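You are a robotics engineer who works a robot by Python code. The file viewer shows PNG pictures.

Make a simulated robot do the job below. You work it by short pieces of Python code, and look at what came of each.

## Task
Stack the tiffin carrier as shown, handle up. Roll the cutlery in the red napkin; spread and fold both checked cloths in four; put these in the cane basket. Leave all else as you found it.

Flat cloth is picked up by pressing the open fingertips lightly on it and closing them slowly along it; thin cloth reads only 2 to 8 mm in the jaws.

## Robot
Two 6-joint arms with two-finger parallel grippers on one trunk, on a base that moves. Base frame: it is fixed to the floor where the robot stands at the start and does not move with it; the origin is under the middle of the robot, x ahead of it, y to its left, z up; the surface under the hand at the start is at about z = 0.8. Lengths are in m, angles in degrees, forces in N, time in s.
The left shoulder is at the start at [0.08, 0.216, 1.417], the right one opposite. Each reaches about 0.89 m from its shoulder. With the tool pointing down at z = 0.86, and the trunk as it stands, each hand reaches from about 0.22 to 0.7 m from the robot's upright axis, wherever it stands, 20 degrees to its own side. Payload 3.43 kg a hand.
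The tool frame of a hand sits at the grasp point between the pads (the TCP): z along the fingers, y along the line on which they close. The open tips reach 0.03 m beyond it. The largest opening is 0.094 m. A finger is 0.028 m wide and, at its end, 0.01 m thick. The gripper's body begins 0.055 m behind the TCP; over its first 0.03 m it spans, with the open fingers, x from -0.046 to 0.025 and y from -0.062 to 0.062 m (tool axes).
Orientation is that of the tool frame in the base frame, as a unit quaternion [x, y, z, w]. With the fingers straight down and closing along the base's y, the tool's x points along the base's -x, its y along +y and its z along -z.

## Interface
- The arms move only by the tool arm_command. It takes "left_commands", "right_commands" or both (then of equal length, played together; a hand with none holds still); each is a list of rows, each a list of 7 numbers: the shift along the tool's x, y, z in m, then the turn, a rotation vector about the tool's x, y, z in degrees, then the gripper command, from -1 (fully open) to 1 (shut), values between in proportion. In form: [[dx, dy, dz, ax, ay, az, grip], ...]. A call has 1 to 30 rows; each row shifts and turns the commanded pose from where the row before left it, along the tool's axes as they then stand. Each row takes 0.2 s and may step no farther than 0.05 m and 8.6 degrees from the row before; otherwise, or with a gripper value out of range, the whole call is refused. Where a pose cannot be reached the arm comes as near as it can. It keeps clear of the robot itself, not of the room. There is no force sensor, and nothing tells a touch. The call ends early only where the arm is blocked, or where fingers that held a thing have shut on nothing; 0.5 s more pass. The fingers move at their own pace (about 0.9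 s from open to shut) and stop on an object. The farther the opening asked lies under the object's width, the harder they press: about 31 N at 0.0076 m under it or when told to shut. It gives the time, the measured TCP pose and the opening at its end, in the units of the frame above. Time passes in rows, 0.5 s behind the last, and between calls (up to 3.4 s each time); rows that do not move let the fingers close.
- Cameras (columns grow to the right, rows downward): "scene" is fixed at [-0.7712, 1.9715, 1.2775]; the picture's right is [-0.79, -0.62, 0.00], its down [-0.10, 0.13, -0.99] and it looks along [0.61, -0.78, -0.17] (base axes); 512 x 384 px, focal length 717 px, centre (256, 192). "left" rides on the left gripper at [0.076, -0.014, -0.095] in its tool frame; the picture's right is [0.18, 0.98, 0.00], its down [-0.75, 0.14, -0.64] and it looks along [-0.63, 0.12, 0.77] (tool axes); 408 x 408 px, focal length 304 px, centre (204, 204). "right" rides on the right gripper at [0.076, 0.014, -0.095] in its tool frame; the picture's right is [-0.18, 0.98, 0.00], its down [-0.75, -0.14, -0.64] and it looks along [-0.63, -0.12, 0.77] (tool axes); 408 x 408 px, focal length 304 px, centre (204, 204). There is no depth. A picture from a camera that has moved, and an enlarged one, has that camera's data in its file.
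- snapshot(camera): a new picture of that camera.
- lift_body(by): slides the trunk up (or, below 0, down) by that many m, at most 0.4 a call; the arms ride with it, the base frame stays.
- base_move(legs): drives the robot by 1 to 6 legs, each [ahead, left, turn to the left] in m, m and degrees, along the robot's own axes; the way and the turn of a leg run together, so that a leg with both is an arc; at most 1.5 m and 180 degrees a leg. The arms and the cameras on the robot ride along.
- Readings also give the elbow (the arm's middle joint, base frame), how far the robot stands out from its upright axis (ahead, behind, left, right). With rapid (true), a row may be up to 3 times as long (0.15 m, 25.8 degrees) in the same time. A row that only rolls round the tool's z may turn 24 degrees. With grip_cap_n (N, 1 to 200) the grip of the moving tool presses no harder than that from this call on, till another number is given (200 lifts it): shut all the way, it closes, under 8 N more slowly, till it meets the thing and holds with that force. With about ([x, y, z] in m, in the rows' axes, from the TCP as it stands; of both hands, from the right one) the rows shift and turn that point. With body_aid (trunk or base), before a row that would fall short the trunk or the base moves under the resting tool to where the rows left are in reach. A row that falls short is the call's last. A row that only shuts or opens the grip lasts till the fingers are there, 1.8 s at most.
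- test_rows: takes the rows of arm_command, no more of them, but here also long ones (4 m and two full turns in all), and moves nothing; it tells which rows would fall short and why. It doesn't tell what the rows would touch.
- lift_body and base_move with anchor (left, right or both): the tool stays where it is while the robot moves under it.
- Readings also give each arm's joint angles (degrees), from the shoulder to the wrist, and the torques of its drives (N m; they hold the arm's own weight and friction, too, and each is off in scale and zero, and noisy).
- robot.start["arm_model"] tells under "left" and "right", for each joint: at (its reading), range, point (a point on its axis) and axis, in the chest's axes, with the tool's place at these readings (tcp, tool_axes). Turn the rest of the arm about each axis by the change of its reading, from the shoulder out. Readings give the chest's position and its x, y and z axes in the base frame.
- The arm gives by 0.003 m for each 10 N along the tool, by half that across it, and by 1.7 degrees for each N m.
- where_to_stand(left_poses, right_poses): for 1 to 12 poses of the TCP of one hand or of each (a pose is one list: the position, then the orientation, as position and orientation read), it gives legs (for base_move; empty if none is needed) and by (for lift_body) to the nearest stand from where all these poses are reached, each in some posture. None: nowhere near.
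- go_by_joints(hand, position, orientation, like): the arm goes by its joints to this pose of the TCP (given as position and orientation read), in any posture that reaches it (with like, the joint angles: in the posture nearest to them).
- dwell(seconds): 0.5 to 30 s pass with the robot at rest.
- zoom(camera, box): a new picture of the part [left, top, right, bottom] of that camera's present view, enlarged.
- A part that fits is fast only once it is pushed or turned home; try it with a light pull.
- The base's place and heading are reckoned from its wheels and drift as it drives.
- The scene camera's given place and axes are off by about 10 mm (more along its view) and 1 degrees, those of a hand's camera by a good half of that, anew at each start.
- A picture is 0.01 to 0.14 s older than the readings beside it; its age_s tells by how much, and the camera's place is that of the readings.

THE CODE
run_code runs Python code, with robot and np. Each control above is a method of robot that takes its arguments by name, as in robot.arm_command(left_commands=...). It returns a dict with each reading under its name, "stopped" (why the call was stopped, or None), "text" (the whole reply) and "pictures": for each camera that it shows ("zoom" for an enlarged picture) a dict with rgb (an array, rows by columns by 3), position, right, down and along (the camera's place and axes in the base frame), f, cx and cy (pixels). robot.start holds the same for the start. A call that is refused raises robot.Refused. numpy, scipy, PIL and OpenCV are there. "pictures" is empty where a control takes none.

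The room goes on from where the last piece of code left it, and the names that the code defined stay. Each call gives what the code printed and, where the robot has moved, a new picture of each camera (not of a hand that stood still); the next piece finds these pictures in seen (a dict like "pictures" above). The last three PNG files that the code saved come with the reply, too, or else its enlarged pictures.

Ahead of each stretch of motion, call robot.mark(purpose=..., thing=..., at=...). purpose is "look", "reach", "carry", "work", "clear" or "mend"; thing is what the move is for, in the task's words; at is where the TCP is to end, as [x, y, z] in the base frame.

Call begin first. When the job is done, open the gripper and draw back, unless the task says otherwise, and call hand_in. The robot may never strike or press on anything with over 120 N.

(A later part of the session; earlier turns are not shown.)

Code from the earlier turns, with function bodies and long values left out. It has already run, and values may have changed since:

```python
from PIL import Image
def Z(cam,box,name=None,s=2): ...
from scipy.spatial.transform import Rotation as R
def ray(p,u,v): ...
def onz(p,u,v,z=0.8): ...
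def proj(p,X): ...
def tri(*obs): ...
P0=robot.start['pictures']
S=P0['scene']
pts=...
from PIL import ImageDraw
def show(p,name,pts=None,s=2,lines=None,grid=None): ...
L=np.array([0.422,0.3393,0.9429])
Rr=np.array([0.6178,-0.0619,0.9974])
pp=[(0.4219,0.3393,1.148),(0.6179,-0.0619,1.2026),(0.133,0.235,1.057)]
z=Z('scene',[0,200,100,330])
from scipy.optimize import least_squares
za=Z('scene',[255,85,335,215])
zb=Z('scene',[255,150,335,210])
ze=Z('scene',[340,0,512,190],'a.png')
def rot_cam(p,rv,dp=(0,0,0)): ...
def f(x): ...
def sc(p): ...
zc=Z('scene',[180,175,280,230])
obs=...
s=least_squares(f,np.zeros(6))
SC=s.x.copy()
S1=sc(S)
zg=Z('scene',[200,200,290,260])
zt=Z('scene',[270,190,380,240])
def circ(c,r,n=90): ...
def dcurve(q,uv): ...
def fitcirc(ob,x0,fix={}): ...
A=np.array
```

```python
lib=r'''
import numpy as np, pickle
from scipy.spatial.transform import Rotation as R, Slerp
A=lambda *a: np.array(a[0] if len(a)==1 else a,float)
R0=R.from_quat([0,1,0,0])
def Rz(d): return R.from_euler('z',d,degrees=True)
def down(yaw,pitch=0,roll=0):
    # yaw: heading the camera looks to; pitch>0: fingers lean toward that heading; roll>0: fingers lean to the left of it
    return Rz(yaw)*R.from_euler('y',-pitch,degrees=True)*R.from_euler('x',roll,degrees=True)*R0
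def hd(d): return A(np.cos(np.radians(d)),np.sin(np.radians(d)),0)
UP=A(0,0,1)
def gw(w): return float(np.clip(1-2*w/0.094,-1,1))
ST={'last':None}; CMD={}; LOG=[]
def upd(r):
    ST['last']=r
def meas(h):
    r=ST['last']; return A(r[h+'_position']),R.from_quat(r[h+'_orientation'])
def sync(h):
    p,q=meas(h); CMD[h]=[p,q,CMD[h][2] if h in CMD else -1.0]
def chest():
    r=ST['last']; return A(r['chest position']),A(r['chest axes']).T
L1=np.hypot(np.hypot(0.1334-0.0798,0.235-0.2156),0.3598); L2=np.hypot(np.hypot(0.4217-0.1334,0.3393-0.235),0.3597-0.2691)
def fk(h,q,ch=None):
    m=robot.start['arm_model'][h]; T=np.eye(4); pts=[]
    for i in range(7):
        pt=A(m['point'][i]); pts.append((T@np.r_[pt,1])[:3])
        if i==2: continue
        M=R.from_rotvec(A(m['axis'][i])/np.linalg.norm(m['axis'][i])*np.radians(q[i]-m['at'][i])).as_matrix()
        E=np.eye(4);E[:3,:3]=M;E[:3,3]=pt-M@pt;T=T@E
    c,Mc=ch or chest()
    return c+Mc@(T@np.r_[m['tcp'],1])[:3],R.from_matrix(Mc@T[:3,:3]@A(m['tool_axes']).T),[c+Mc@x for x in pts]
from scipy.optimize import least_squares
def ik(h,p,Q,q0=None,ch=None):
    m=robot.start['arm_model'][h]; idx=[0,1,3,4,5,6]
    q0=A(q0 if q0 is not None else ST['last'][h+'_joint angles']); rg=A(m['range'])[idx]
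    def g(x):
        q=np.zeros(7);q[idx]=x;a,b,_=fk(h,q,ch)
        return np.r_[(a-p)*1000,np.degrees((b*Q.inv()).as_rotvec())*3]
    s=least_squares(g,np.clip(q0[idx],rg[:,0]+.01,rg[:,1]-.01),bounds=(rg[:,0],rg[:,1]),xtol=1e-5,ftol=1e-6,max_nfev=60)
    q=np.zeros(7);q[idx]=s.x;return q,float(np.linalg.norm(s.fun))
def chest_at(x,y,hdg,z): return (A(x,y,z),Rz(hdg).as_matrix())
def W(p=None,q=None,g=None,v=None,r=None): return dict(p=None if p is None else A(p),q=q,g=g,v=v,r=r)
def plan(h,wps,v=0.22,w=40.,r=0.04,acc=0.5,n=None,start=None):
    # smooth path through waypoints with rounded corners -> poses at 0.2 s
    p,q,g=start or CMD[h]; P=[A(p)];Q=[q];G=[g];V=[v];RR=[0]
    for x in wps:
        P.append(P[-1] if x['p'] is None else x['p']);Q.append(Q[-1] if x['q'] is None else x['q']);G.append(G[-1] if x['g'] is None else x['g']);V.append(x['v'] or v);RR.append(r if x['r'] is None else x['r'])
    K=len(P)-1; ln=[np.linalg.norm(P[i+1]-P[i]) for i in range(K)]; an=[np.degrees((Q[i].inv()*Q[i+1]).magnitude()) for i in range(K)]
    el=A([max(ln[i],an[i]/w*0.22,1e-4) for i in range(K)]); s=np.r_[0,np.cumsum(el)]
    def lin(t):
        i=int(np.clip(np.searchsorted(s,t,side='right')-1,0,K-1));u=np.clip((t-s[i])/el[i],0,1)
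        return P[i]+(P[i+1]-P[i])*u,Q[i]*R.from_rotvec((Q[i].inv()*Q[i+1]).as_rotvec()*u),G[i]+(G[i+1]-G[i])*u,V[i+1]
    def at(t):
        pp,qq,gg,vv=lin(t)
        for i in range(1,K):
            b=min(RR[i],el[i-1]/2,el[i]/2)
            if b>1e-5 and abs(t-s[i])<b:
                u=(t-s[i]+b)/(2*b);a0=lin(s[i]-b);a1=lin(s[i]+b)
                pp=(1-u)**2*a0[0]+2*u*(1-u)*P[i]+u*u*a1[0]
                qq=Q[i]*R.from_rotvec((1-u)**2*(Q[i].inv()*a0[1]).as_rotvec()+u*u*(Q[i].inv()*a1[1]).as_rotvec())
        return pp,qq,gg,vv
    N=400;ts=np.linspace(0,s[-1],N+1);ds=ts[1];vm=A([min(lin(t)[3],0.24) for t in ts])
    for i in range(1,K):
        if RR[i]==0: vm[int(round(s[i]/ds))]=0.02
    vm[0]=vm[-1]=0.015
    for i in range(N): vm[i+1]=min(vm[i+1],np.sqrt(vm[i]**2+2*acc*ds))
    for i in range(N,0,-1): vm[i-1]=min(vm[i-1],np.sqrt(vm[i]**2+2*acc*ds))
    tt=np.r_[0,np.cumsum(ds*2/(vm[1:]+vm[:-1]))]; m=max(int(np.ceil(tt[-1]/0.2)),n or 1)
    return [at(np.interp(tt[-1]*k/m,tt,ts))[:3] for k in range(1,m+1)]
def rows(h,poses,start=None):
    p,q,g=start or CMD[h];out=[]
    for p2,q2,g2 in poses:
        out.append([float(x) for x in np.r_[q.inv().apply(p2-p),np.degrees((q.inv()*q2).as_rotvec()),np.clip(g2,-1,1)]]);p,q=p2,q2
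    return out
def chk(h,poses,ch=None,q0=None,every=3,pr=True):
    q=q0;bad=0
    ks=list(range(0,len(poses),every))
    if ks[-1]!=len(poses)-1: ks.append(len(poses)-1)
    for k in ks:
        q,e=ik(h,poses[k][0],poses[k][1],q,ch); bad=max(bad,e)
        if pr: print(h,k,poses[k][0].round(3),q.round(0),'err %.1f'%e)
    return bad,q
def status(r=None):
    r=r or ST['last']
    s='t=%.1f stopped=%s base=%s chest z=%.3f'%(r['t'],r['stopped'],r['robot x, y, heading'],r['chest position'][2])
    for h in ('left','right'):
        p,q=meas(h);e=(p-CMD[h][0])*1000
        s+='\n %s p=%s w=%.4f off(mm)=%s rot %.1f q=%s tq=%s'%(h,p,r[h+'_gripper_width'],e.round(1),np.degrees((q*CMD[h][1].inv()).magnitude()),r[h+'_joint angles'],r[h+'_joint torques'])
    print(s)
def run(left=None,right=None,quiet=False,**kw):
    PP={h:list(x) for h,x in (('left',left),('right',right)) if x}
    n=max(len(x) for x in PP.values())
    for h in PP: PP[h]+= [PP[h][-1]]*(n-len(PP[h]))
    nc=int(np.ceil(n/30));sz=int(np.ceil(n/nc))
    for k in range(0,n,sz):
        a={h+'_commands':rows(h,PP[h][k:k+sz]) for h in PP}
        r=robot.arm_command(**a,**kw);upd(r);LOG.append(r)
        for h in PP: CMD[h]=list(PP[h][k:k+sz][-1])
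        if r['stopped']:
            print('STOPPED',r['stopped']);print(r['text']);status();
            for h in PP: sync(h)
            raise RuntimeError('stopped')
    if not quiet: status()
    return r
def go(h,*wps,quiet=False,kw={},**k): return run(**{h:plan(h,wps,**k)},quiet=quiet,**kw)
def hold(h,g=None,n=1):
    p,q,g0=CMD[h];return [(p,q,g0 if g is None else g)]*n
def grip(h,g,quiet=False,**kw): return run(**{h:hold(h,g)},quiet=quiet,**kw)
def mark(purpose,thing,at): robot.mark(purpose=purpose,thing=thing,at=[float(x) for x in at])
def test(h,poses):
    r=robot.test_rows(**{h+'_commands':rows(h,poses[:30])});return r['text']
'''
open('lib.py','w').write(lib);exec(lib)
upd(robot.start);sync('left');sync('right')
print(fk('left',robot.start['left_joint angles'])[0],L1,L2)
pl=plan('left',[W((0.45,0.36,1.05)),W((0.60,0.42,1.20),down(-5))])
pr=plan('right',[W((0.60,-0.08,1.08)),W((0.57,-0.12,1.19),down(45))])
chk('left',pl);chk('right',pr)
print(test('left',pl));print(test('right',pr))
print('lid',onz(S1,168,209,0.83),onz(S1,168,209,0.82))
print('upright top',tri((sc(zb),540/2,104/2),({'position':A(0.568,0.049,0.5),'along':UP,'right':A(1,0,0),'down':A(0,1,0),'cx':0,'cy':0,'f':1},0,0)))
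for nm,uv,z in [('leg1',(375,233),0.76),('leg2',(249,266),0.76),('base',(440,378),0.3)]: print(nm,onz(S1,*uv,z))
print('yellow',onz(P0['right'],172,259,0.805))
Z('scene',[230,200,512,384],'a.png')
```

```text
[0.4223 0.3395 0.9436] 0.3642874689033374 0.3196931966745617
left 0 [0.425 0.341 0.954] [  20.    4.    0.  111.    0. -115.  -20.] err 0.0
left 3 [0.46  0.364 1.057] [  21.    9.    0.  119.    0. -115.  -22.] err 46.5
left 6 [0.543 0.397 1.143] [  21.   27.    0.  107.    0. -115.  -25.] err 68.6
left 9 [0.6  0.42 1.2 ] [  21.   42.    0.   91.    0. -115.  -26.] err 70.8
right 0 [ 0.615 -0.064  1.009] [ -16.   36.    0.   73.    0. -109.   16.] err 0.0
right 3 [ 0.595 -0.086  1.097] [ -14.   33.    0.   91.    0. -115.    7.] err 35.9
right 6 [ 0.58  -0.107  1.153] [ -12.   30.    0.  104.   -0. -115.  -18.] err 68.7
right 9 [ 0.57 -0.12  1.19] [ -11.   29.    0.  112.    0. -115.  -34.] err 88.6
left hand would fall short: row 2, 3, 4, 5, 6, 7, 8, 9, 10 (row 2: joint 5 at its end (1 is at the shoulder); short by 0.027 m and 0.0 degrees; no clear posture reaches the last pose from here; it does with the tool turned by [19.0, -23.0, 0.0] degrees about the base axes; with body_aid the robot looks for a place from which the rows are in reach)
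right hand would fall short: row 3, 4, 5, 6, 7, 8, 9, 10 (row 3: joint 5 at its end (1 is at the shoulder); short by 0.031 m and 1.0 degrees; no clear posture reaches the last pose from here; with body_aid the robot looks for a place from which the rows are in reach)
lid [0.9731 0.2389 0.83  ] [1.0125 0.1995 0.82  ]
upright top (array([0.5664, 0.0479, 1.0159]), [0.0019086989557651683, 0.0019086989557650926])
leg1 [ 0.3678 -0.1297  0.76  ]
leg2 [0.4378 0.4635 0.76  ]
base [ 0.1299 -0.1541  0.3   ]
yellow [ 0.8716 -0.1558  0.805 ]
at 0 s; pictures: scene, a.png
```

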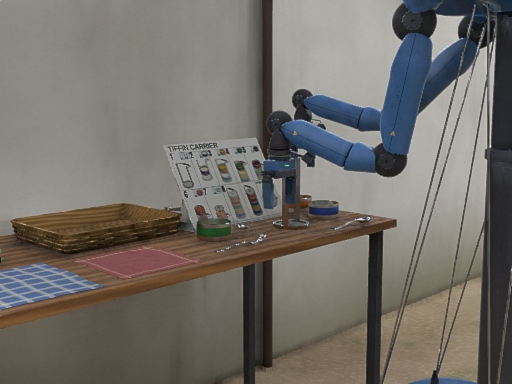

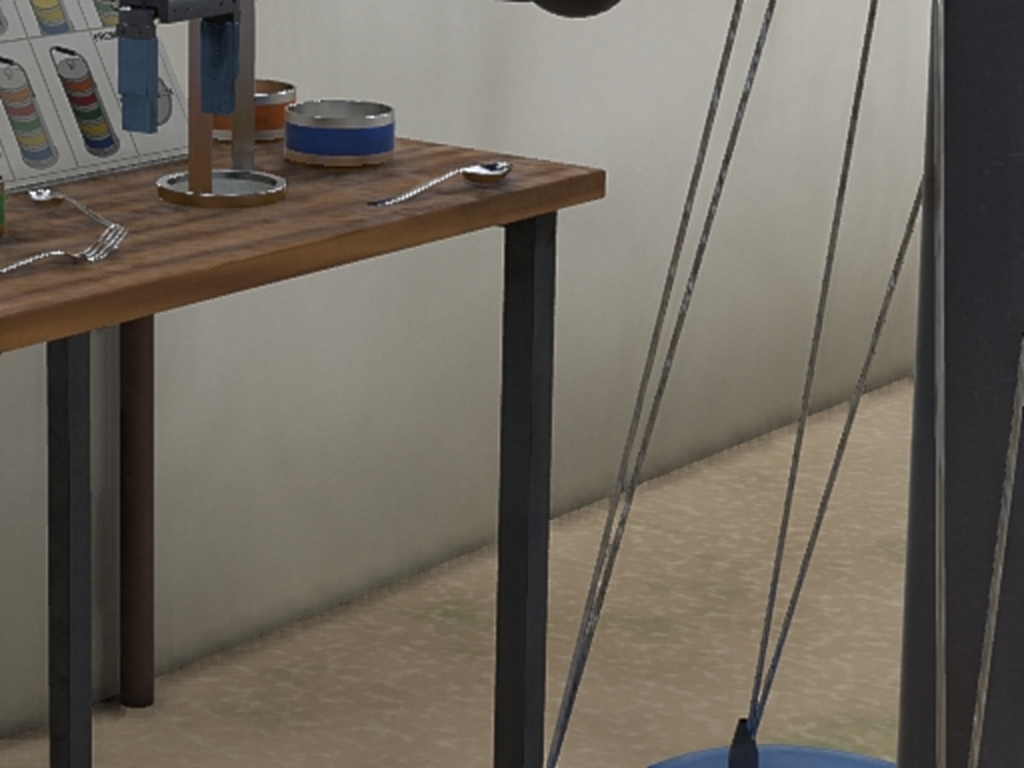

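```python
lib2=r'''
def tool(yaw,lean=0,lh=0): return R.from_rotvec(np.cross(hd(lh),UP)*np.radians(lean))*down(yaw)
HC={}
for h in ('left','right'):
    p=robot.start['pictures'][h];P_=A(robot.start[h+'_position']);Q_=R.from_quat(robot.start[h+'_orientation'])
    HC[h]=dict(position=Q_.inv().apply(A(p['position'])-P_),**{k:Q_.inv().apply(p[k]) for k in ('right','down','along')},f=p['f'],cx=p['cx'],cy=p['cy'])
def camat(h,P,Q):
    c=dict(HC[h]);c['position']=A(P)+Q.apply(c['position'])
    for k in ('right','down','along'): c[k]=Q.apply(c[k])
    return c
'''
open('lib2.py','w').write(lib2);exec(lib2)
T={'carrier':(0.555,0.103,0.81),'ctop':(0.555,0.103,1.02),'handle':(0.63,0.12,1.0),'lid':(0.98,0.22,0.82),'red?':(1.0,0.0,0.83),'yellow':(0.87,-0.16,0.85),'blue':(0.56,-0.089,0.85),'green':(0.635,0.393,0.85)}
for h,P,Q in [('left',(0.68,0.47,1.15),tool(-70,9,23)),('left',(0.66,0.45,1.17),tool(-75,14,23)),('right',(0.68,-0.2,1.14),tool(60,7,0)),('right',(0.66,-0.18,1.15),tool(65,12,0))]:
    q,e=ik(h,A(P),Q);print(h,P,q.round(0),round(e,1));c=camat(h,P,Q)
    print({k:proj(c,X).round(0).tolist() for k,X in T.items()})
for d in (0.3,0.35,0.4,0.45,0.5,0.55,0.6,0.65):
    ok=[dz for dz in np.arange(-0.9,0,0.01) if ik('right',A(0.08+d,-0.216,1.417+dz),down(0))[1]<0.5]
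    print(d,round(min(ok),2),round(max(ok),2))
```

```text
left (0.68, 0.47, 1.15) [  23.   55.    0.   61.   -0. -108.  -93.] 0.0
{'carrier': [-3.0, 202.0], 'ctop': [-67.0, 320.0], 'handle': [14.0, 306.0], 'lid': [241.0, 227.0], 'red?': [198.0, 292.0], 'yellow': [121.0, 326.0], 'blue': [-24.0, 288.0], 'green': [101.0, 74.0]}
left (0.66, 0.45, 1.17) [  22.   49.    0.   77.   -0. -113.  -97.] 0.0
{'carrier': [12.0, 212.0], 'ctop': [-27.0, 326.0], 'handle': [47.0, 305.0], 'lid': [250.0, 209.0], 'red?': [214.0, 279.0], 'yellow': [144.0, 322.0], 'blue': [1.0, 299.0], 'green': [104.0, 70.0]}
right (0.68, -0.2, 1.14) [  -2.   47.    0.   77.   -0. -115.  -59.] 6.9
{'carrier': [425.0, 130.0], 'ctop': [518.0, 244.0], 'handle': [426.0, 261.0], 'lid': [237.0, 266.0], 'red?': [162.0, 220.0], 'yellow': [142.0, 134.0], 'blue': [382.0, 25.0], 'green': [432.0, 266.0]}
right (0.66, -0.18, 1.15) [  -4.   41.    0.   89.   -1. -115.  -62.] 11.0
{'carrier': [413.0, 134.0], 'ctop': [475.0, 253.0], 'handle': [390.0, 261.0], 'lid': [218.0, 249.0], 'red?': [148.0, 195.0], 'yellow': [132.0, 107.0], 'blue': [378.0, 21.0], 'green': [405.0, 270.0]}
0.3 -0.82 -0.47
0.35 -0.79 -0.47
0.4 -0.76 -0.46
0.45 -0.72 -0.44
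0.5 -0.67 -0.41
0.55 -0.61 -0.38
0.6 -0.53 -0.32
0.65 -0.42 -0.22
at 0 s; pictures: none, as the robot has not moved
```

```python
pl=plan('left',[W((0.45,0.37,1.03),tool(-10,14,23)),W((0.66,0.45,1.17),tool(-80,15,23),g=gw(0.03))])
pr=plan('right',[W((0.63,-0.10,1.06),tool(15,8,10)),W((0.65,-0.17,1.15),tool(78,20,5),g=gw(0.03))])
print(chk('left',pl,pr=False),chk('right',pr,pr=False))
t=robot.test_rows(left_commands=rows('left',pl))['text'];print(t)
t2=robot.test_rows(right_commands=rows('right',pr))['text'];print(t2)
if 'short' not in t.replace('would fall short','X') or True:
    if 'would fall short:' not in t+t2:
        mark('look','tiffin carrier, its tins and lid',(0.65,-0.17,1.15))
        r=run(left=pl,right=pr)
        for h in ('left','right'): show(r['pictures'][h],h+'.png',s=2.5)
```

```text
(7.710097986873148, array([  21.9087,   48.7318,    0.    ,   78.3388,   -0.3031, -112.0757,
       -102.0608])) (3.315247298692123e-08, array([  -4.5156,   36.8461,    0.    ,   96.978 ,    0.1765, -113.825 ,
        -73.3857]))
left hand would fall short: row 5, 6, 8 (row 5: joint 5 at its end (1 is at the shoulder); short by 0.021 m and 5.0 degrees; another posture of the arm reaches the last pose; with body_aid the robot looks for a place from which the rows are in reach)
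every row is in reach
at 0 s; pictures: scene
```

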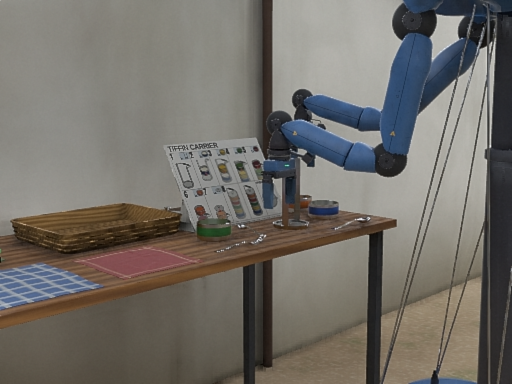

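```python
pl=plan('left',[W((0.50,0.385,1.01),tool(-20,14,23)),W((0.66,0.45,1.17),tool(-80,19,23),g=gw(0.03))])
t=test('left',pl);print(t)
if t.startswith('every'):
    mark('look','tiffin carrier, its tins and lid',(0.65,-0.17,1.15))
    r=run(left=pl,right=pr)
    for h in ('left','right'): show(r['pictures'][h],h+'.png',s=2.5)
    P1=r['pictures']
```

```text
every row is in reach
t=3.6 stopped=None base=[-0.0014, -0.0014, -0.0] chest z=1.417
 left p=[0.66   0.4497 1.1701] w=0.0292 off(mm)=[ 0.  -0.3  0.1] rot 0.3 q=[21.8, 46.5, 0.0, 82.3, -0.5, -109.9, -101.8] tq=[0.17, 19.42, -0.07, 7.23, 0.09, 0.56, 0.11]
 right p=[ 0.6499 -0.1702  1.15  ] w=0.0289 off(mm)=[-0.1 -0.2  0. ] rot 0.1 q=[-4.5, 36.9, 0.0, 96.9, 0.3, -114.0, -73.4] tq=[-0.14, 19.81, -0.43, 5.98, -0.09, 0.65, 0.02]
Traceback (most recent call last):
  File "code10", line 6, in <module>
    for h in ('left','right'): show(r['pictures'][h],h+'.png',s=2.5)
                                    ~~~~~~~~~~~~~^^^
KeyError: 'left'
at 4 s; pictures: scene, right, left
```

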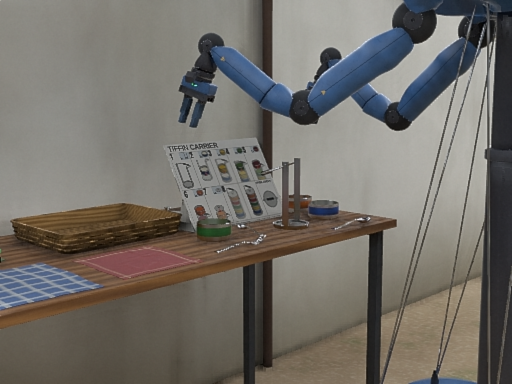

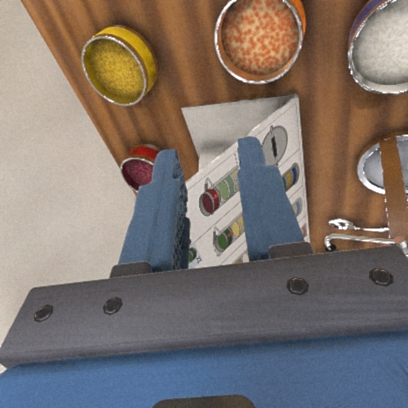

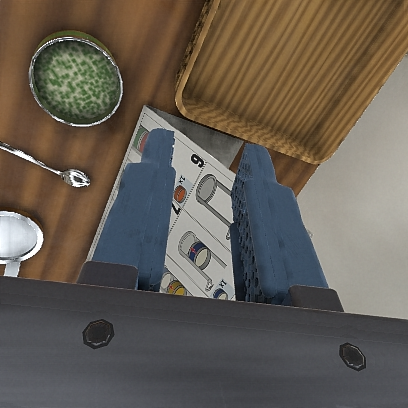

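```python
P1={k:v for k,v in seen.items()}
def hires(cam,k=3):
    # whole view of a hand camera, tiled from enlarged pictures
    base=robot.snapshot(camera=cam)['pictures'][cam];H,Wd=base['rgb'].shape[:2]
    out=np.zeros((H*k,Wd*k,3),np.uint8)
    for i in range(k):
        for j in range(k):
            if cam!='scene' and i==k-1 and k>=4: continue
            z=robot.zoom(camera=cam,box=[j*Wd//k,i*H//k,(j+1)*Wd//k,(i+1)*H//k])['pictures']['zoom']
            out[i*H:(i+1)*H,j*Wd:(j+1)*Wd]=z['rgb']
    p=dict(base);p['rgb']=out;p['f']=base['f']*k;p['cx']=base['cx']*k;p['cy']=base['cy']*k
    return p
z=robot.zoom(camera='right',box=[0,0,136,136])['pictures']['zoom'];print({k:v for k,v in z.items() if k!='rgb'},z['rgb'].shape)
HR1=hires('right');HL1=hires('left')
show(HR1,'a.png',s=1);show(HL1,'b.png',s=1)
zc1=Z('scene',[245,150,335,235],'c.png')
```

```text
{'position': array([ 0.5905, -0.2437,  1.2273]), 'right': array([-0.871 ,  0.3888, -0.3001]), 'down': array([0.0563, 0.6861, 0.7254]), 'along': array([ 0.4879,  0.6149, -0.6195]), 'f': 912.8, 'cx': 612.0, 'cy': 612.0, 'age_s': 0.083} (408, 408, 3)
at 4 s; pictures: a.png, b.png, c.png
```

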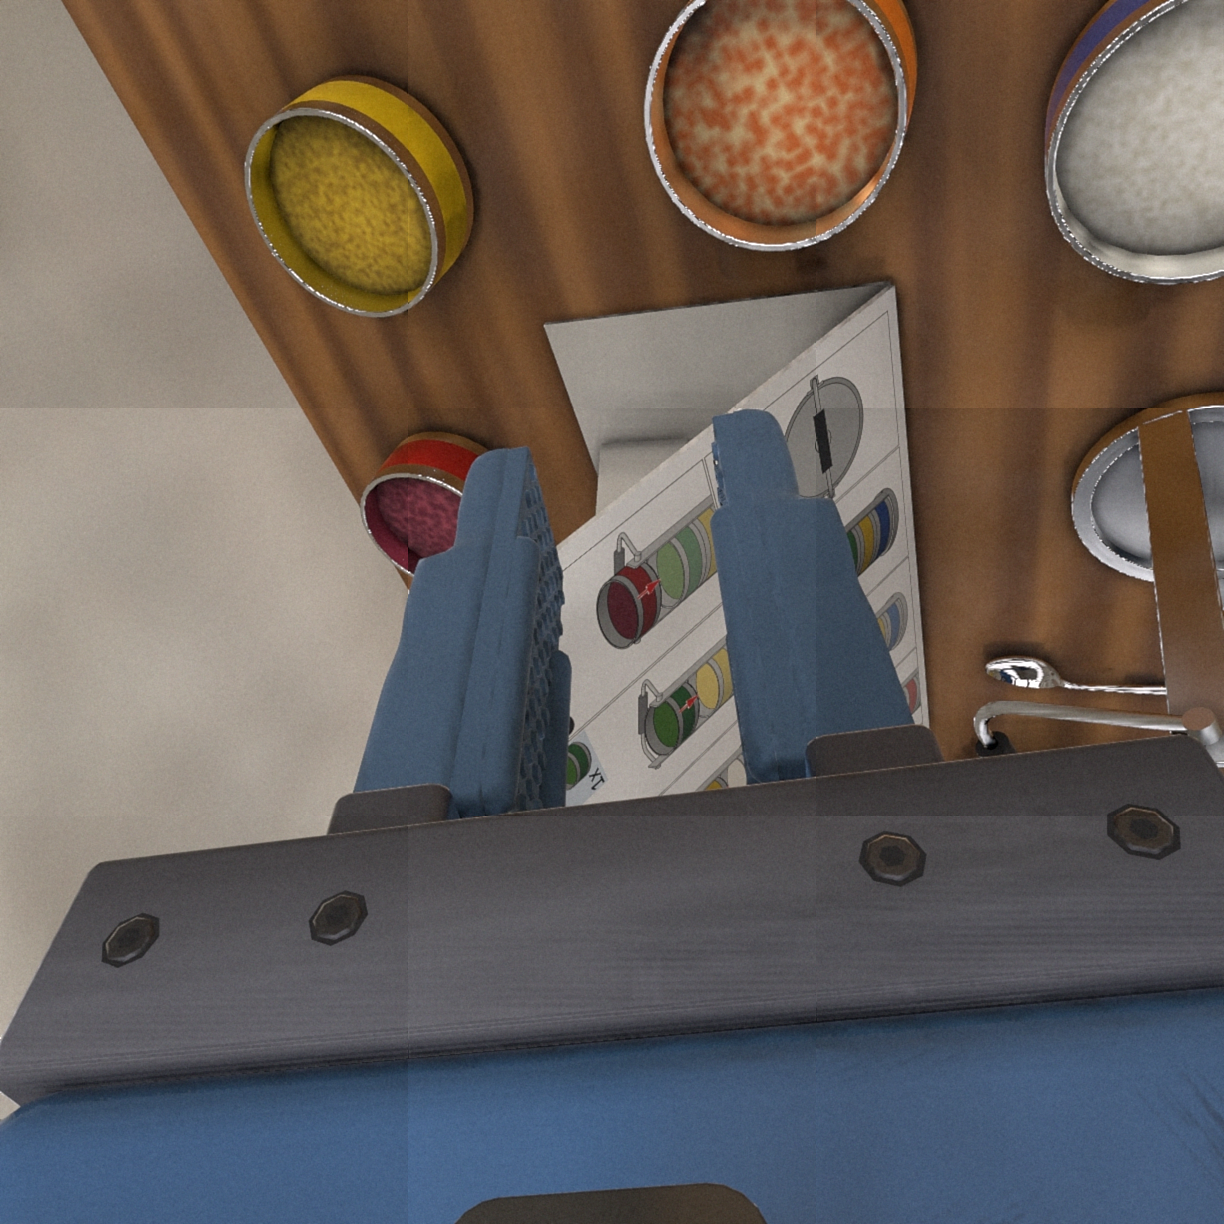

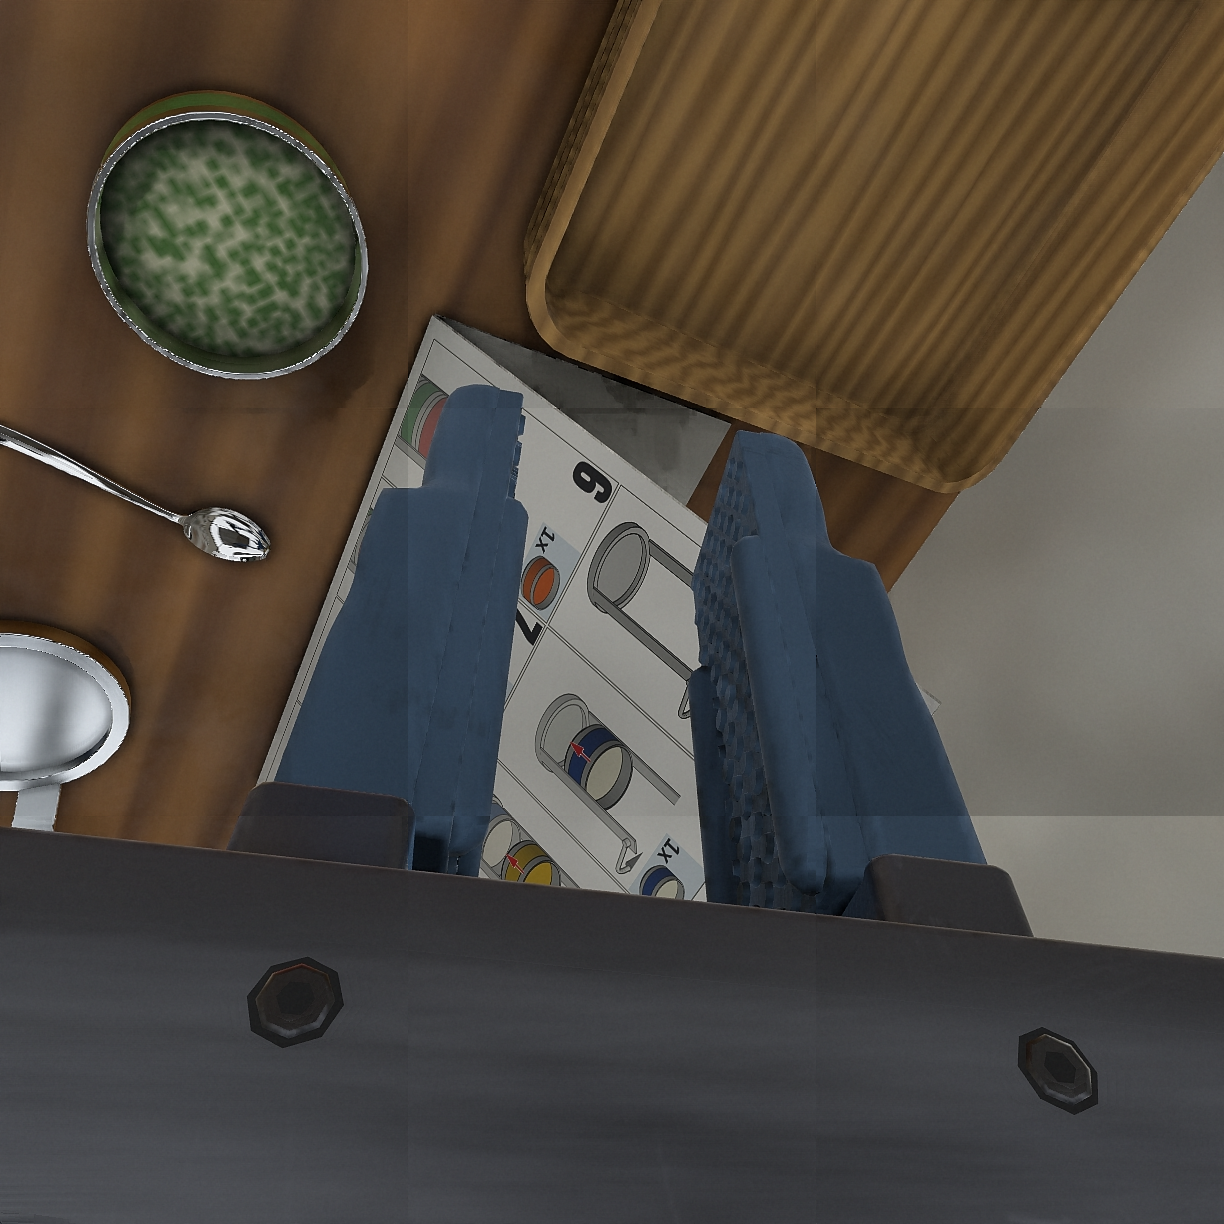

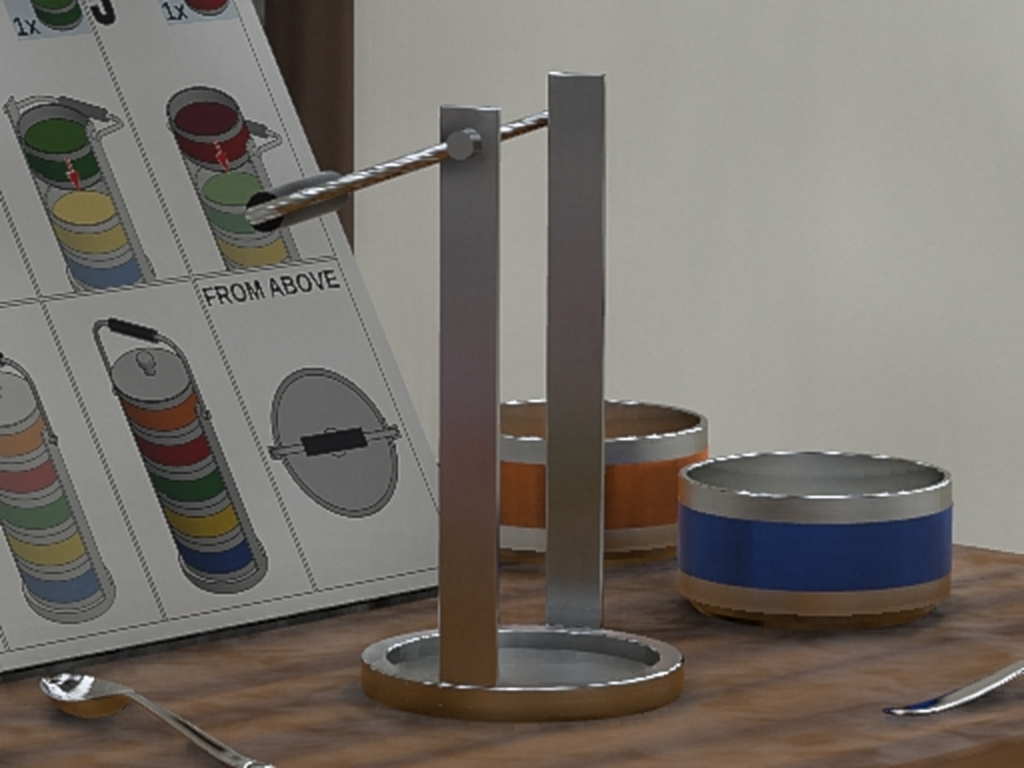

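```python
lib3=r'''
CAL={'left':np.zeros(6),'right':np.zeros(6),'scene':np.r_[SC]}
def tag(p,cam,r=None,s=None):
    # attach the camera's name and the tool's pose (from the camera's nominal place)
    p=dict(p);p['cam']=cam
    if cam!='scene':
        c=HC[cam];Mt=np.c_[c['right'],c['down'],c['along']];Mw=np.c_[p['right'],p['down'],p['along']]
        Q=R.from_matrix(Mw@np.linalg.inv(Mt));p['Q']=Q.as_matrix();p['P']=A(p['position'])-Q.apply(c['position'])
    return p
def cal(p,C=None):
    C=(C or CAL)[p['cam']]
    if p['cam']=='scene': return rot_cam(p,C[:3],C[3:])
    return rot_cam(p,p['Q']@C[:3],p['Q']@C[3:])
def tw(p,X): return p['P']+A(X)@p['Q'].T
def dcirc(p,c,r,uv):
    # signed distance (px) of pixels from a level circle
    uv=A(uv);d=A(p['along'])+np.outer(uv[:,0]-p['cx'],p['right'])/p['f']+np.outer(uv[:,1]-p['cy'],p['down'])/p['f']
    o=A(p['position'])
    def g(d):
        X=o+d*((c[2]-o[2])/d[:,2])[:,None];return np.hypot(X[:,0]-c[0],X[:,1]-c[1])-r
    g0=g(d);gu=g(d+A(p['right'])/p['f']*.1)-g0;gv=g(d+A(p['down'])/p['f']*.1)-g0
    return g0/np.hypot(gu,gv)*.1
def dline(p,a,b,uv):
    q=proj(p,[a,b]);t=q[1]-q[0];t/=np.linalg.norm(t);e=A(uv)-q[0];return e[:,0]*t[1]-e[:,1]*t[0]
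class Fit:
    def __init__(s): s.x0={};s.pr={};s.terms=[]
    def var(s,k,v,sig=None):
        s.x0[k]=np.atleast_1d(A(v))
        if sig is not None: s.pr[k]=(np.atleast_1d(A(v)).copy(),A(sig))
    def add(s,name,f): s.terms.append((name,f))
    def unpack(s,x):
        V={};i=0
        for k,v in s.x0.items(): V[k]=x[i:i+len(v)];i+=len(v)
        for k in CAL: V.setdefault(k,CAL[k])
        return V
    def res(s,x):
        V=s.unpack(x);return np.concatenate([np.ravel(f(V)) for n,f in s.terms]+[(V[k]-m)/sg for k,(m,sg) in s.pr.items()])
    def solve(s,pr=True):
        o=least_squares(s.res,np.concatenate(list(s.x0.values())),x_scale=0.001,loss='soft_l1',f_scale=2,diff_step=None,max_nfev=60)
        V=s.unpack(o.x);sd=s.unpack(np.sqrt(np.abs(np.diag(np.linalg.pinv(o.jac.T@o.jac)))))
        for k in s.x0:
            s.x0[k]=V[k].copy()
            if pr: print(k,V[k],'+-',sd[k].round(4))
        if pr: print({n:round(float(np.sqrt(np.mean(np.ravel(f(V))**2))),1) for n,f in s.terms})
        return V
'''
open('lib3.py','w').write(lib3);exec(lib3)
def scl(p,s):
    p=dict(p);p['f']*=s;p['cx']*=s;p['cy']*=s;return p
r0=scl(tag(P0['right'],'right'),2.5);l0=scl(tag(P0['left'],'left'),2.5);r1=tag(HR1,'right');l1=tag(HL1,'left')
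sg_=scl(tag(zg,'scene'),2);st_=scl(tag(zt,'scene'),2);sc1=scl(tag(zc1,'scene'),2);szc=scl(tag(zc,'scene'),2)
B=Fit()
for k in ('left','right'): B.var(k,np.zeros(6),[.01]*3+[.007]*3)
B.var('scene',np.zeros(6),[.017]*3+[.01]*3)
def addpt(F,name,X0,obs,sig=None):
    F.var(name,X0,sig)
    for i,(p,uv,s) in enumerate(obs): F.add(name+str(i),lambda V,p=p,uv=uv,s=s:(proj(cal(p,V),V[name])-A(uv))/s)
for i,(p,X,uv) in enumerate(obs): B.add('rob%d'%i,lambda V,p=tag(p,'scene'),X=X,uv=uv:(proj(cal(p,V),X)-uv)/p['f']*717/0.5)
B.var('tip',[0.013,0.0,0.03,-0.013],[.001,.0005,.001,.001])
def addtip(F,p,w,sy,near,uv,s=3):
    F.add('tip%d'%len(F.terms),lambda V:(proj(cal(p,V),tw(p,[V['tip'][0 if near else 3],sy*(w/2+V['tip'][1]),V['tip'][2]]))-A(uv))/s)
for a in [(r0,.0938,-1,1,(287,400)),(r0,.0938,-1,0,(327,505)),(r0,.0938,1,1,(765,318)),(r0,.0938,1,0,(762,445)),(l0,.0938,-1,1,(238,294)),(l0,.0938,-1,0,(245,435)),(l0,.0938,1,1,(790,390)),(l0,.0938,1,0,(735,503)),
  (r1,.0289,-1,1,(527,448)),(r1,.0289,-1,0,(563,572)),(r1,.0289,1,1,(713,417)),(l1,.0292,-1,1,(521,393)),(l1,.0292,1,1,(737,432)),(l1,.0292,1,0,(693,585))]: addtip(B,*a,s=4)
B.var('screw',[0.025,0.02,0.035,-0.065],[.002,.02,.02,.01])
for p,k,sy,uv in [(r1,2,-1,(130,940)),(r1,1,-1,(338,917)),(r1,1,1,(892,858)),(r1,2,1,(1143,831)),(l1,1,-1,(295,1001)),(l1,1,1,(1058,1070))]:
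    B.add('scr%d'%len(B.terms),lambda V,p=p,k=k,sy=sy,uv=uv:(proj(cal(p,V),tw(p,[V['screw'][0],sy*V['screw'][k],V['screw'][3]]))-A(uv))/2)
B.var('rail',[0.025,-0.055],[.002,.002])
for p,uv in [(r1,[(100,862),(1190,737)]),(l1,[(0,826),(1224,958)])]:
    B.add('rail'+p['cam'],lambda V,p=p,uv=uv:dline(cal(p,V),tw(p,[V['rail'][0],-.03,V['rail'][1]]),tw(p,[V['rail'][0],.03,V['rail'][1]]),uv)/2)
B.var('tin',[0.052,0.851]);B.var('zt',[0.80],0.02)
def addtin(F,name,xy,obs):
    if name not in F.x0: F.var(name,xy)
    for i,(p,uv,s) in enumerate(obs): F.add(name+str(len(F.terms)),lambda V,p=p,uv=uv,s=s:dcirc(cal(p,V),np.r_[V[name],V['tin'][1]],V['tin'][0],uv)/s)
addtin(B,'blue',(.56,-.089),[(sc1,[(679,473),(815,452),(951,474),(815,497)],2),(r0,[(181,0),(215,90),(290,170),(390,196),(480,165),(535,95),(557,0)],3),(r1,[(1046,172),(1065,240),(1120,275),(1175,285),(1068,92),(1120,32)],2)])
addtin(B,'orange',(.703,-.142),[(sc1,[(708,417),(610,399),(610,439),(530,439)],2),(r0,[(214,430),(250,362),(330,339),(420,368),(478,460),(440,532),(370,555)],3),(r1,[(644,110),(665,190),(720,238),(785,250),(860,217),(900,160),(911,95),(892,30),(665,32)],2)])
addtin(B,'yellow',(.87,-.15),[(r1,[(245,175),(262,125),(305,108),(370,130),(425,195),(440,255),(420,302),(378,317),(310,292),(262,235)],2)])
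addtin(B,'red',(1.0,.05),[(r1,[(362,510),(375,481),(408,472),(450,484),(380,550),(408,574)],2)])
addtin(B,'green',(.635,.393),[(sg_,[(356,288),(150,252),(150,326),(280,317),(280,260),(20,318),(20,262)],2),(l0,[(422,732),(470,697),(545,683),(620,700),(664,755)],3),(l1,[(87,225),(110,157),(160,120),(205,112),(280,130),(345,192),(369,265),(345,335),(250,379),(170,360),(105,295)],2)])
B.var('ring',[.555,.103,.812,.062])
for p,uv,s in [(sc1,[(362,659),(684,659),(520,625),(520,692)],2),(r0,[(855,0),(890,42),(950,65),(1015,62)],4),(r1,[(1072,510),(1090,555),(1140,578),(1095,455),(1135,425),(1210,406)],3),(l1,[(130,712),(110,668),(50,638),(0,632),(110,758),(60,785),(0,791)],3)]:
    B.add('ring%d'%len(B.terms),lambda V,p=p,uv=uv,s=s:dcirc(cal(p,V),V['ring'][:3],V['ring'][3],uv)/s)
addpt(B,'sheetR',(.69,-.04,.803),[(r0,(579,312),3),(r1,(891,283),2)])
addpt(B,'sheetL',(.74,.35,.803),[(l1,(435,313),2),(szc,(165,686),4)])
addpt(B,'tsp',(.66,.23,.81),[(l0,(187,692),3),(l1,(270,548),3),(r1,(986,668),2),(sc1,(40,683),3)])
addpt(B,'tine',(.476,.336,.82),[(l0,(468,388),2),(sg_,(747,445),2)])
addpt(B,'tine4',(.49,.336,.82),[(l0,(453,439),2),(sg_,(695,434),2)])
V=B.solve()
for k in CAL: CAL[k]=V[k].copy()
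```

```text
left [ 0.0026  0.0074  0.0032 -0.0043  0.0007  0.0077] +- [0.0015 0.0024 0.0018 0.0008 0.0003 0.0009]
right [-0.0071  0.019  -0.011   0.007  -0.0047 -0.0091] +- [0.0013 0.0024 0.002  0.0009 0.0003 0.001 ]
scene [-0.0072 -0.0089 -0.0019  0.0016 -0.0002 -0.0065] +- [0.0008 0.0014 0.0016 0.0035 0.003  0.0025]
tip [ 0.0135  0.0007  0.0295 -0.0137] +- [0.0006 0.0003 0.0008 0.0007]
screw [ 0.0249  0.0211  0.0384 -0.064 ] +- [0.001  0.0004 0.0007 0.0009]
rail [ 0.0233 -0.0547] +- [0.0013 0.0011]
tin [0.052  0.8508] +- [0.0002 0.0007]
zt [0.8] +- [0.02]
blue [ 0.55   -0.0928] +- [0.0005 0.0005]
orange [ 0.6958 -0.1454] +- [0.0005 0.0006]
yellow [ 0.9122 -0.1646] +- [0.001 0.001]
red [0.9797 0.0338] +- [0.0016 0.0014]
green [0.6278 0.3896] +- [0.0006 0.0006]
ring [0.5477 0.1033 0.8109 0.0581] +- [0.0007 0.0007 0.0008 0.0004]
sheetR [ 0.6736 -0.0448  0.801 ] +- [0.0012 0.0012 0.0034]
sheetL [0.7215 0.3718 0.8036] +- [0.0013 0.0013 0.0016]
tsp [0.6656 0.2301 0.8081] +- [0.0011 0.001  0.0012]
tine [0.4746 0.3355 0.8193] +- [0.0008 0.0007 0.0008]
tine4 [0.4939 0.3331 0.8195] +- [0.0008 0.0007 0.0008]
{'rob0': 0.8, 'rob1': 0.8, 'rob2': 0.1, 'rob3': 1.2, 'rob4': 0.4, 'rob5': 1.1, 'rob6': 0.2, 'rob7': 0.4, 'rob8': 0.4, 'rob9': 0.8, 'rob10': 1.9, 'tip11': 0.7, 'tip12': 0.5, 'tip13': 0.4, 'tip14': 1.0, 'tip15': 0.4, 'tip16': 0.5, 'tip17': 0.2, 'tip18': 0.7, 'tip19': 0.3, 'tip20': 1.1, 'tip21': 0.2, 'tip22': 0.4, 'tip23': 0.4, 'tip24': 1.0, 'scr25': 0.1, 'scr26': 0.2, 'scr27': 0.1, 'scr28': 0.2, 'scr29': 0.1, 'scr30': 0.3, 'railright': 0.7, 'railleft': 0.3, 'blue33': 0.3, 'blue34': 0.5, 'blue35': 0.7, 'orange36': 0.3, 'orange37': 0.3, 'orange38': 0.6, 'yellow39': 0.2, 'red40': 0.2, 'green41': 0.9, 'green42': 0.2, 'green43': 0.5, 'ring44': 0.6, 'ring45': 0.3, 'ring46': 0.4, 'ring47':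 0.3, 'sheetR0': 0.4, 'sheetR1': 0.3, 'sheetL0': 0.9, 'sheetL1': 1.3, 'tsp0': 0.5, 'tsp1': 0.7, 'tsp2': 0.8, 'tsp3': 1.2, 'tine0': 0.8, 'tine1': 0.6, 'tine40': 0.1, 'tine41': 0.1}
at 4 s; pictures: none, as the robot has not moved
```

```python
F=Fit();C0=V['ring'][:2]
F.var('up',[np.radians(104),0.055,0.011,1.016]);F.var('c',C0,0.001)
def upl(V,side,e,dr=0):
    u=hd(np.degrees(V['up'][0]));n=np.cross(u,UP);b=np.r_[V['c'],0]+side*(V['up'][1]+dr)*u+e*V['up'][2]*n
    return b+UP*0.812,b+UP*V['up'][3]
for p,side,e,uv,dr in [(sc1,1,1,[(439,660),(440,110)],.002),(sc1,1,-1,[(498,660),(500,112)],.001),(sc1,-1,1,[(546,620),(548,76)],0.001),(sc1,-1,-1,[(604,620),(606,78)],0.002),
   (r1,-1,1,[(1139,424),(1168,712)],.002),(r1,-1,-1,[(1188,410),(1224,610)],.002),(l1,-1,-1,[(17,795),(11,828)],0),(l1,-1,1,[(58,790),(53,830)],0)]:
    F.add(str(len(F.terms)),lambda V,p=p,side=side,e=e,uv=uv,dr=dr:dline(cal(p),*upl(V,side,e,dr),uv)/2)
F.add('top',lambda V:(proj(cal(sc1),upl(V,1,1,.002)[1])-(440,106))/2)
F.add('top2',lambda V:(proj(cal(sc1),upl(V,-1,1,0)[1])-(548,72))/2)
VU=F.solve();print('heading',np.degrees(VU['up'][0]))
def onplane(p,uv,X0,n):
    o,d=ray(p,*uv);return o+d*((A(X0)-o)@n)/(d@n)
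u=hd(np.degrees(VU['up'][0]));n=np.cross(u,UP);Cc=np.r_[VU['c'],0]
def loc(X): return A((X-Cc)@n,(X-Cc)@u,X[2])
print('pivot',loc(onplane(cal(sc1),(460,145),Cc+u*0.064,u)),'grip end',loc(onplane(cal(sc1),(262,212),Cc+u*0.03,u)),loc(onplane(cal(sc1),(345,183),Cc-u*0.03,u)))
print('bend',loc(onplane(cal(r1),(985,712),Cc-u*0.058,u)),'pivot',loc(onplane(cal(r1),(1203,725),Cc-u*0.064,u)))
s0=tag(S,'scene')
print('sheet top L',tri((cal(l1),941,702),(cal(s0),165,145)))
print('sheet rear',onz(cal(r1),544,324),onz(cal(l1),733,421))
print('basket far right top',tri((cal(l1),965,490),(cal(s0),126,203.5)),'near right top',tri((cal(l1),535,330),(cal(s0),182,214)))
print('table far edge',onz(cal(r1),62,0),onz(cal(r1),410,590),onz(cal(l1),890,595),onz(cal(l1),958,495))
print('table near edge',onz(cal(l0),260,0),onz(cal(l0),1019,265),onz(cal(s0),397,219.5),onz(cal(s0),0,313))
print('table right edge',onz(cal(r0),0,120),onz(cal(r0),168,495))
# tin bottom and food level
for nm,p,uv in [('blue',sc1,[(815,626)]),('green',sg_,[(150,516)])]:
    for rr in (0.044,0.046,0.048):
        zs=np.arange(0.79,0.82,0.0002);print(nm,rr,zs[np.argmin([abs(dcirc(cal(p),np.r_[V[nm],z_],rr,uv)[0]) for z_ in zs])])
for nm,p,uv in [('yellow',r1,[(271,165),(290,225),(340,280),(390,293)]),('orange',r1,[(664,110),(700,190),(790,224),(860,190)]),('blue',r1,[(1058,170),(1100,236),(1165,255)]),('green',l1,[(120,280),(180,342),(250,358),(330,325)])]:
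    zs=np.arange(0.81,0.85,0.0005);print('food',nm,zs[np.argmin([np.abs(dcirc(cal(p),np.r_[V[nm],z_],0.049,uv)).mean() for z_ in zs])])
zl=Z('scene',[150,190,200,230],'a.png')
z=Z('left',[0,20,140,140],'b.png')
z=Z('scene',[160,135,285,235],'c.png')
```

```text
up [1.8426 0.0551 0.0109 1.0162] +- [0.0072 0.0011 0.0002 0.0005]
c [0.5477 0.1034] +- [0.0006 0.0008]
{'0': 0.2, '1': 0.1, '2': 0.3, '3': 0.5, '4': 1.1, '5': 0.1, '6': 0.3, '7': 0.6, 'top': 0.2, 'top2': 0.2}
heading 105.57549312800784
pivot [0.0009 0.064  1.0034] grip end [0.0885 0.03   0.9718] [ 0.08   -0.03    0.9755]
bend [ 0.0787 -0.058   0.9758] pivot [ 0.     -0.064   1.0041]
sheet top L (array([0.8648, 0.3556, 1.0661]), [0.0019188503981636372, 0.0019188503981636617])
sheet rear [ 0.8634 -0.0667  0.8   ] [0.9136 0.3502 0.8   ]
basket far right top (array([1.0541, 0.3581, 0.8573]), [0.0014064367838383498, 0.001406436783838561]) near right top (array([0.7549, 0.3934, 0.8598]), [0.001238706912914059, 0.001238706912914112])
table far edge [ 1.042  -0.2953  0.8   ] [1.0886 0.1227 0.8   ] [1.1094 0.2435 0.8   ] [1.1169 0.3326 0.8   ]
table near edge [0.3838 0.2678 0.8   ] [0.411  0.4975 0.8   ] [ 0.3257 -0.2047  0.8   ] [0.5133 1.1834 0.8   ]
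table right edge [ 0.5641 -0.2418  0.8   ] [ 0.7339 -0.2589  0.8   ]
blue 0.044 0.8001999999999989
blue 0.046 0.8005999999999989
blue 0.048 0.8009999999999988
green 0.044 0.799399999999999
green 0.046 0.799799999999999
green 0.048 0.8001999999999989
food yellow 0.8319999999999976
food orange 0.8319999999999976
food blue 0.8324999999999976
food green 0.8334999999999975
at 4 s; pictures: a.png, b.png, c.png
```

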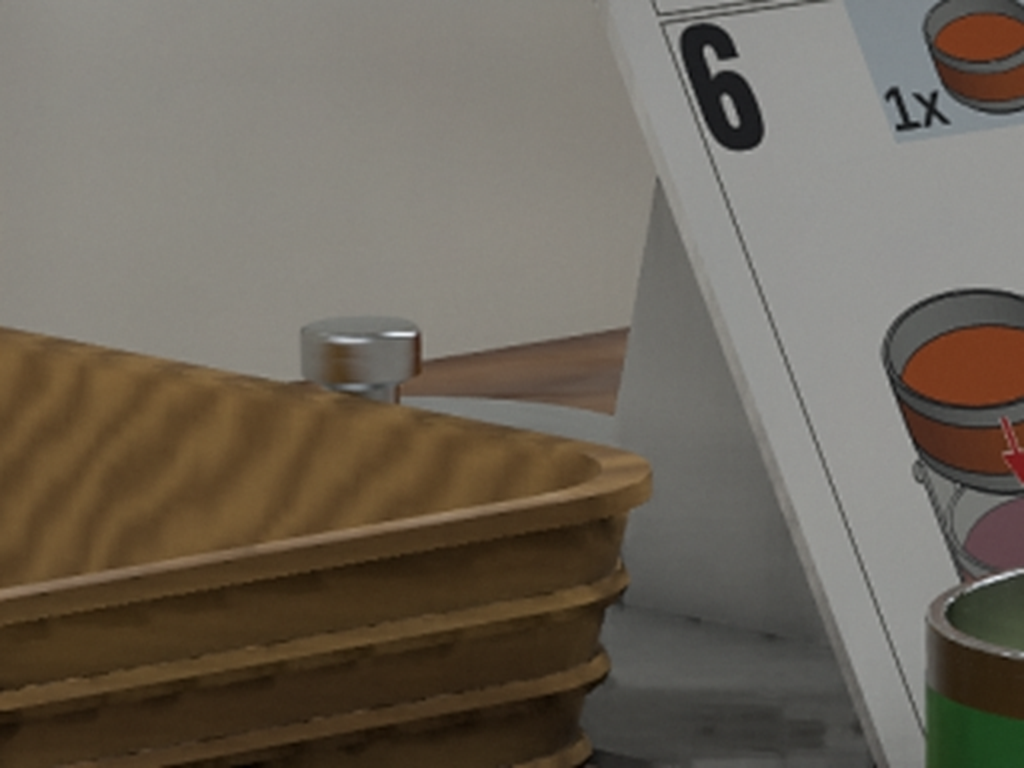

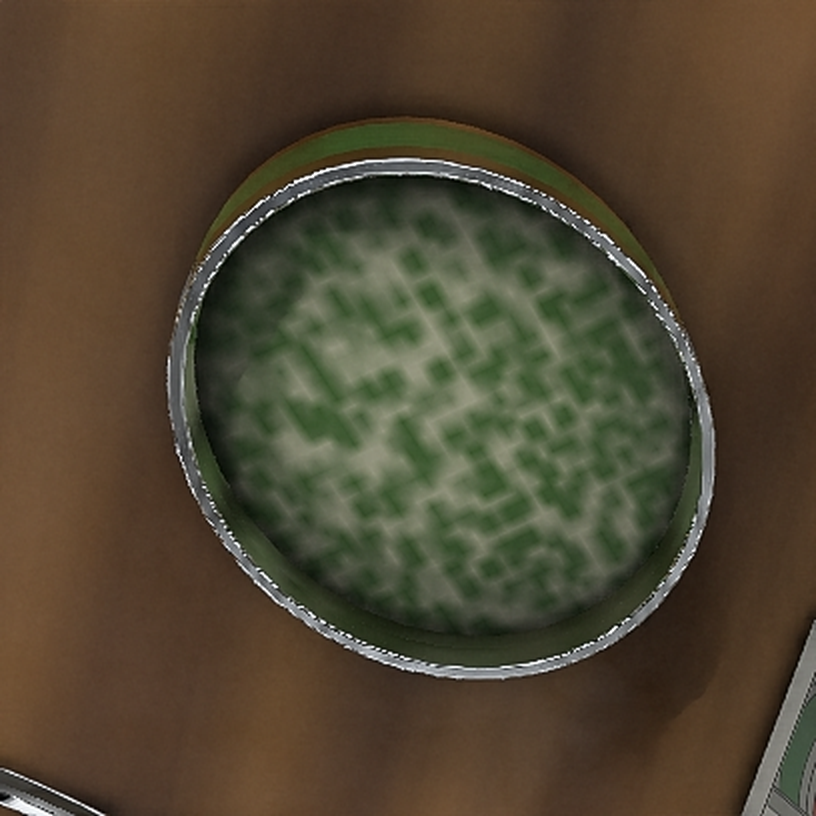

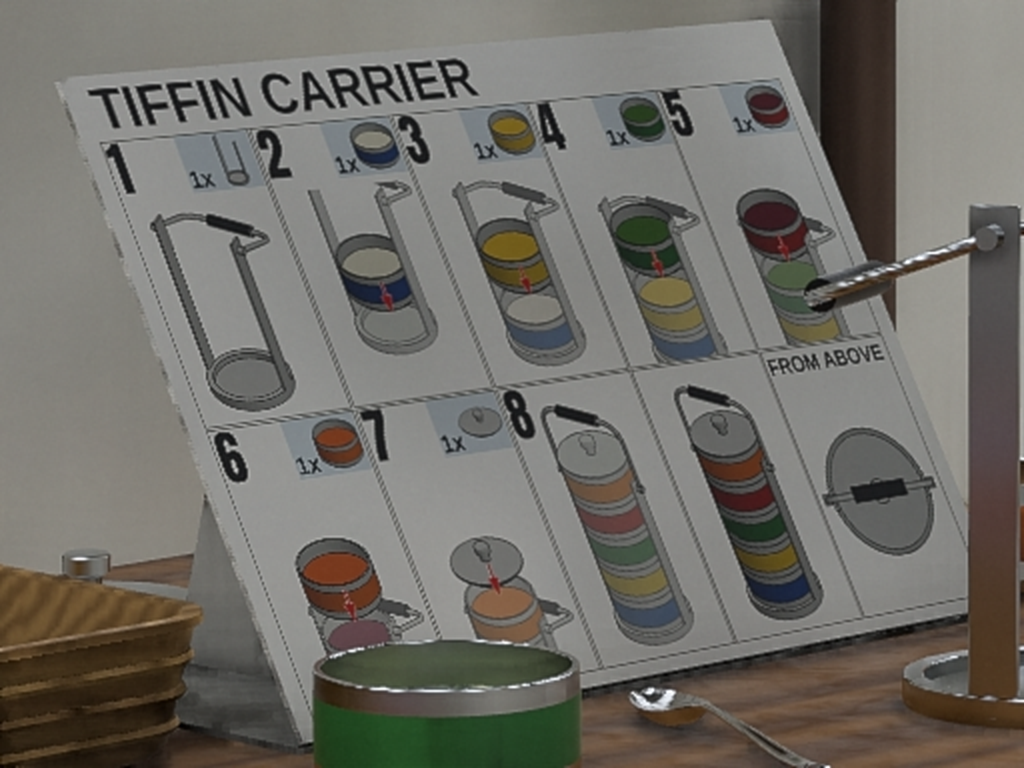

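```python
TN=hd(-6.8);TU=hd(83.2);TO=0.3494*TN-0.173*TU
def tb(n_,u_,z=0.8): return TO+n_*TN+u_*TU+z*UP
def totb(X): X=A(X)-TO;return A(X@TN,X@TU,X[2])
for nm,uv in [('wall1',(304,356)),('wall2',(480,280)),('pipe',(267,364))]: print(nm,totb(onz(cal(s0),*uv,0)))
print('leg',[totb(onplane(cal(s0),(x,260),tb(a,0),TN)) for x,a in ((369,0.04),(382,0.04),(369,0.06),(382,0.06))])
YAW=105.6;NC=hd(YAW-90);UC=hd(YAW);CC=A(0.5477,0.1034,0);RG=0.0495;ZG=0.866
blue=np.r_[V['blue'],0];green=np.r_[V['green'],0]
gb=blue-RG*NC+UP*ZG; gg=green+RG*hd(130)+UP*ZG
pr=plan('right',[W((0.54,-0.12,0.99),tool(100,4,10)),W(gb+UP*0.035,down(YAW),g=gw(0.024))])
pl=plan('left',[W((0.61,0.435,1.0),tool(5,3,23)),W(gg+UP*0.035,down(40),g=gw(0.024))])
print(test('right',pr),test('left',pl),len(pr),len(pl))
if test('right',pr).startswith('every') and test('left',pl).startswith('every'):
    mark('reach','blue tin and green tin',gb+UP*0.035)
    run(left=pl,right=pr)
    r2=tag(hires('right'),'right');l2=tag(hires('left'),'left')
    show(cal(r2),'a.png',s=1,lines=[circ(blue+UP*0.8508,0.052),circ(CC+UP*0.8109,0.0581)]);show(cal(l2),'b.png',s=1,lines=[circ(green+UP*0.8508,0.052)])
```

```text
wall1 [ 0.734  -0.3667  0.    ]
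wall2 [ 0.7693 -2.118   0.    ]
pipe [ 0.791  -0.1779  0.    ]
leg [array([0.04  , 0.1059, 0.6692]), array([0.04  , 0.03  , 0.6553]), array([0.06  , 0.078 , 0.6605]), array([0.06  , 0.0011, 0.6464])]
every row is in reach every row is in reach 9 18
t=7.8 stopped=None base=[-0.0014, -0.0014, -0.0] chest z=1.417
 left p=[0.5956 0.4276 0.9012] w=0.0235 off(mm)=[-0.4  0.1  0.2] rot 0.2 q=[22.4, 35.3, 0.0, 54.8, 0.0, -90.0, 17.9] tq=[0.11, 17.43, -0.09, 7.37, 0.18, 0.1, 0.0]
 right p=[ 0.5022 -0.1059  0.901 ] w=0.0252 off(mm)=[-0.1  0.2  0. ] rot 0.3 q=[-14.5, 13.1, 0.0, 89.5, 0.1, -102.7, -90.9] tq=[0.19, 13.68, -0.57, 7.66, 0.01, 0.13, 0.05]
at 8 s; pictures: scene, right, left, a.png, b.png
```

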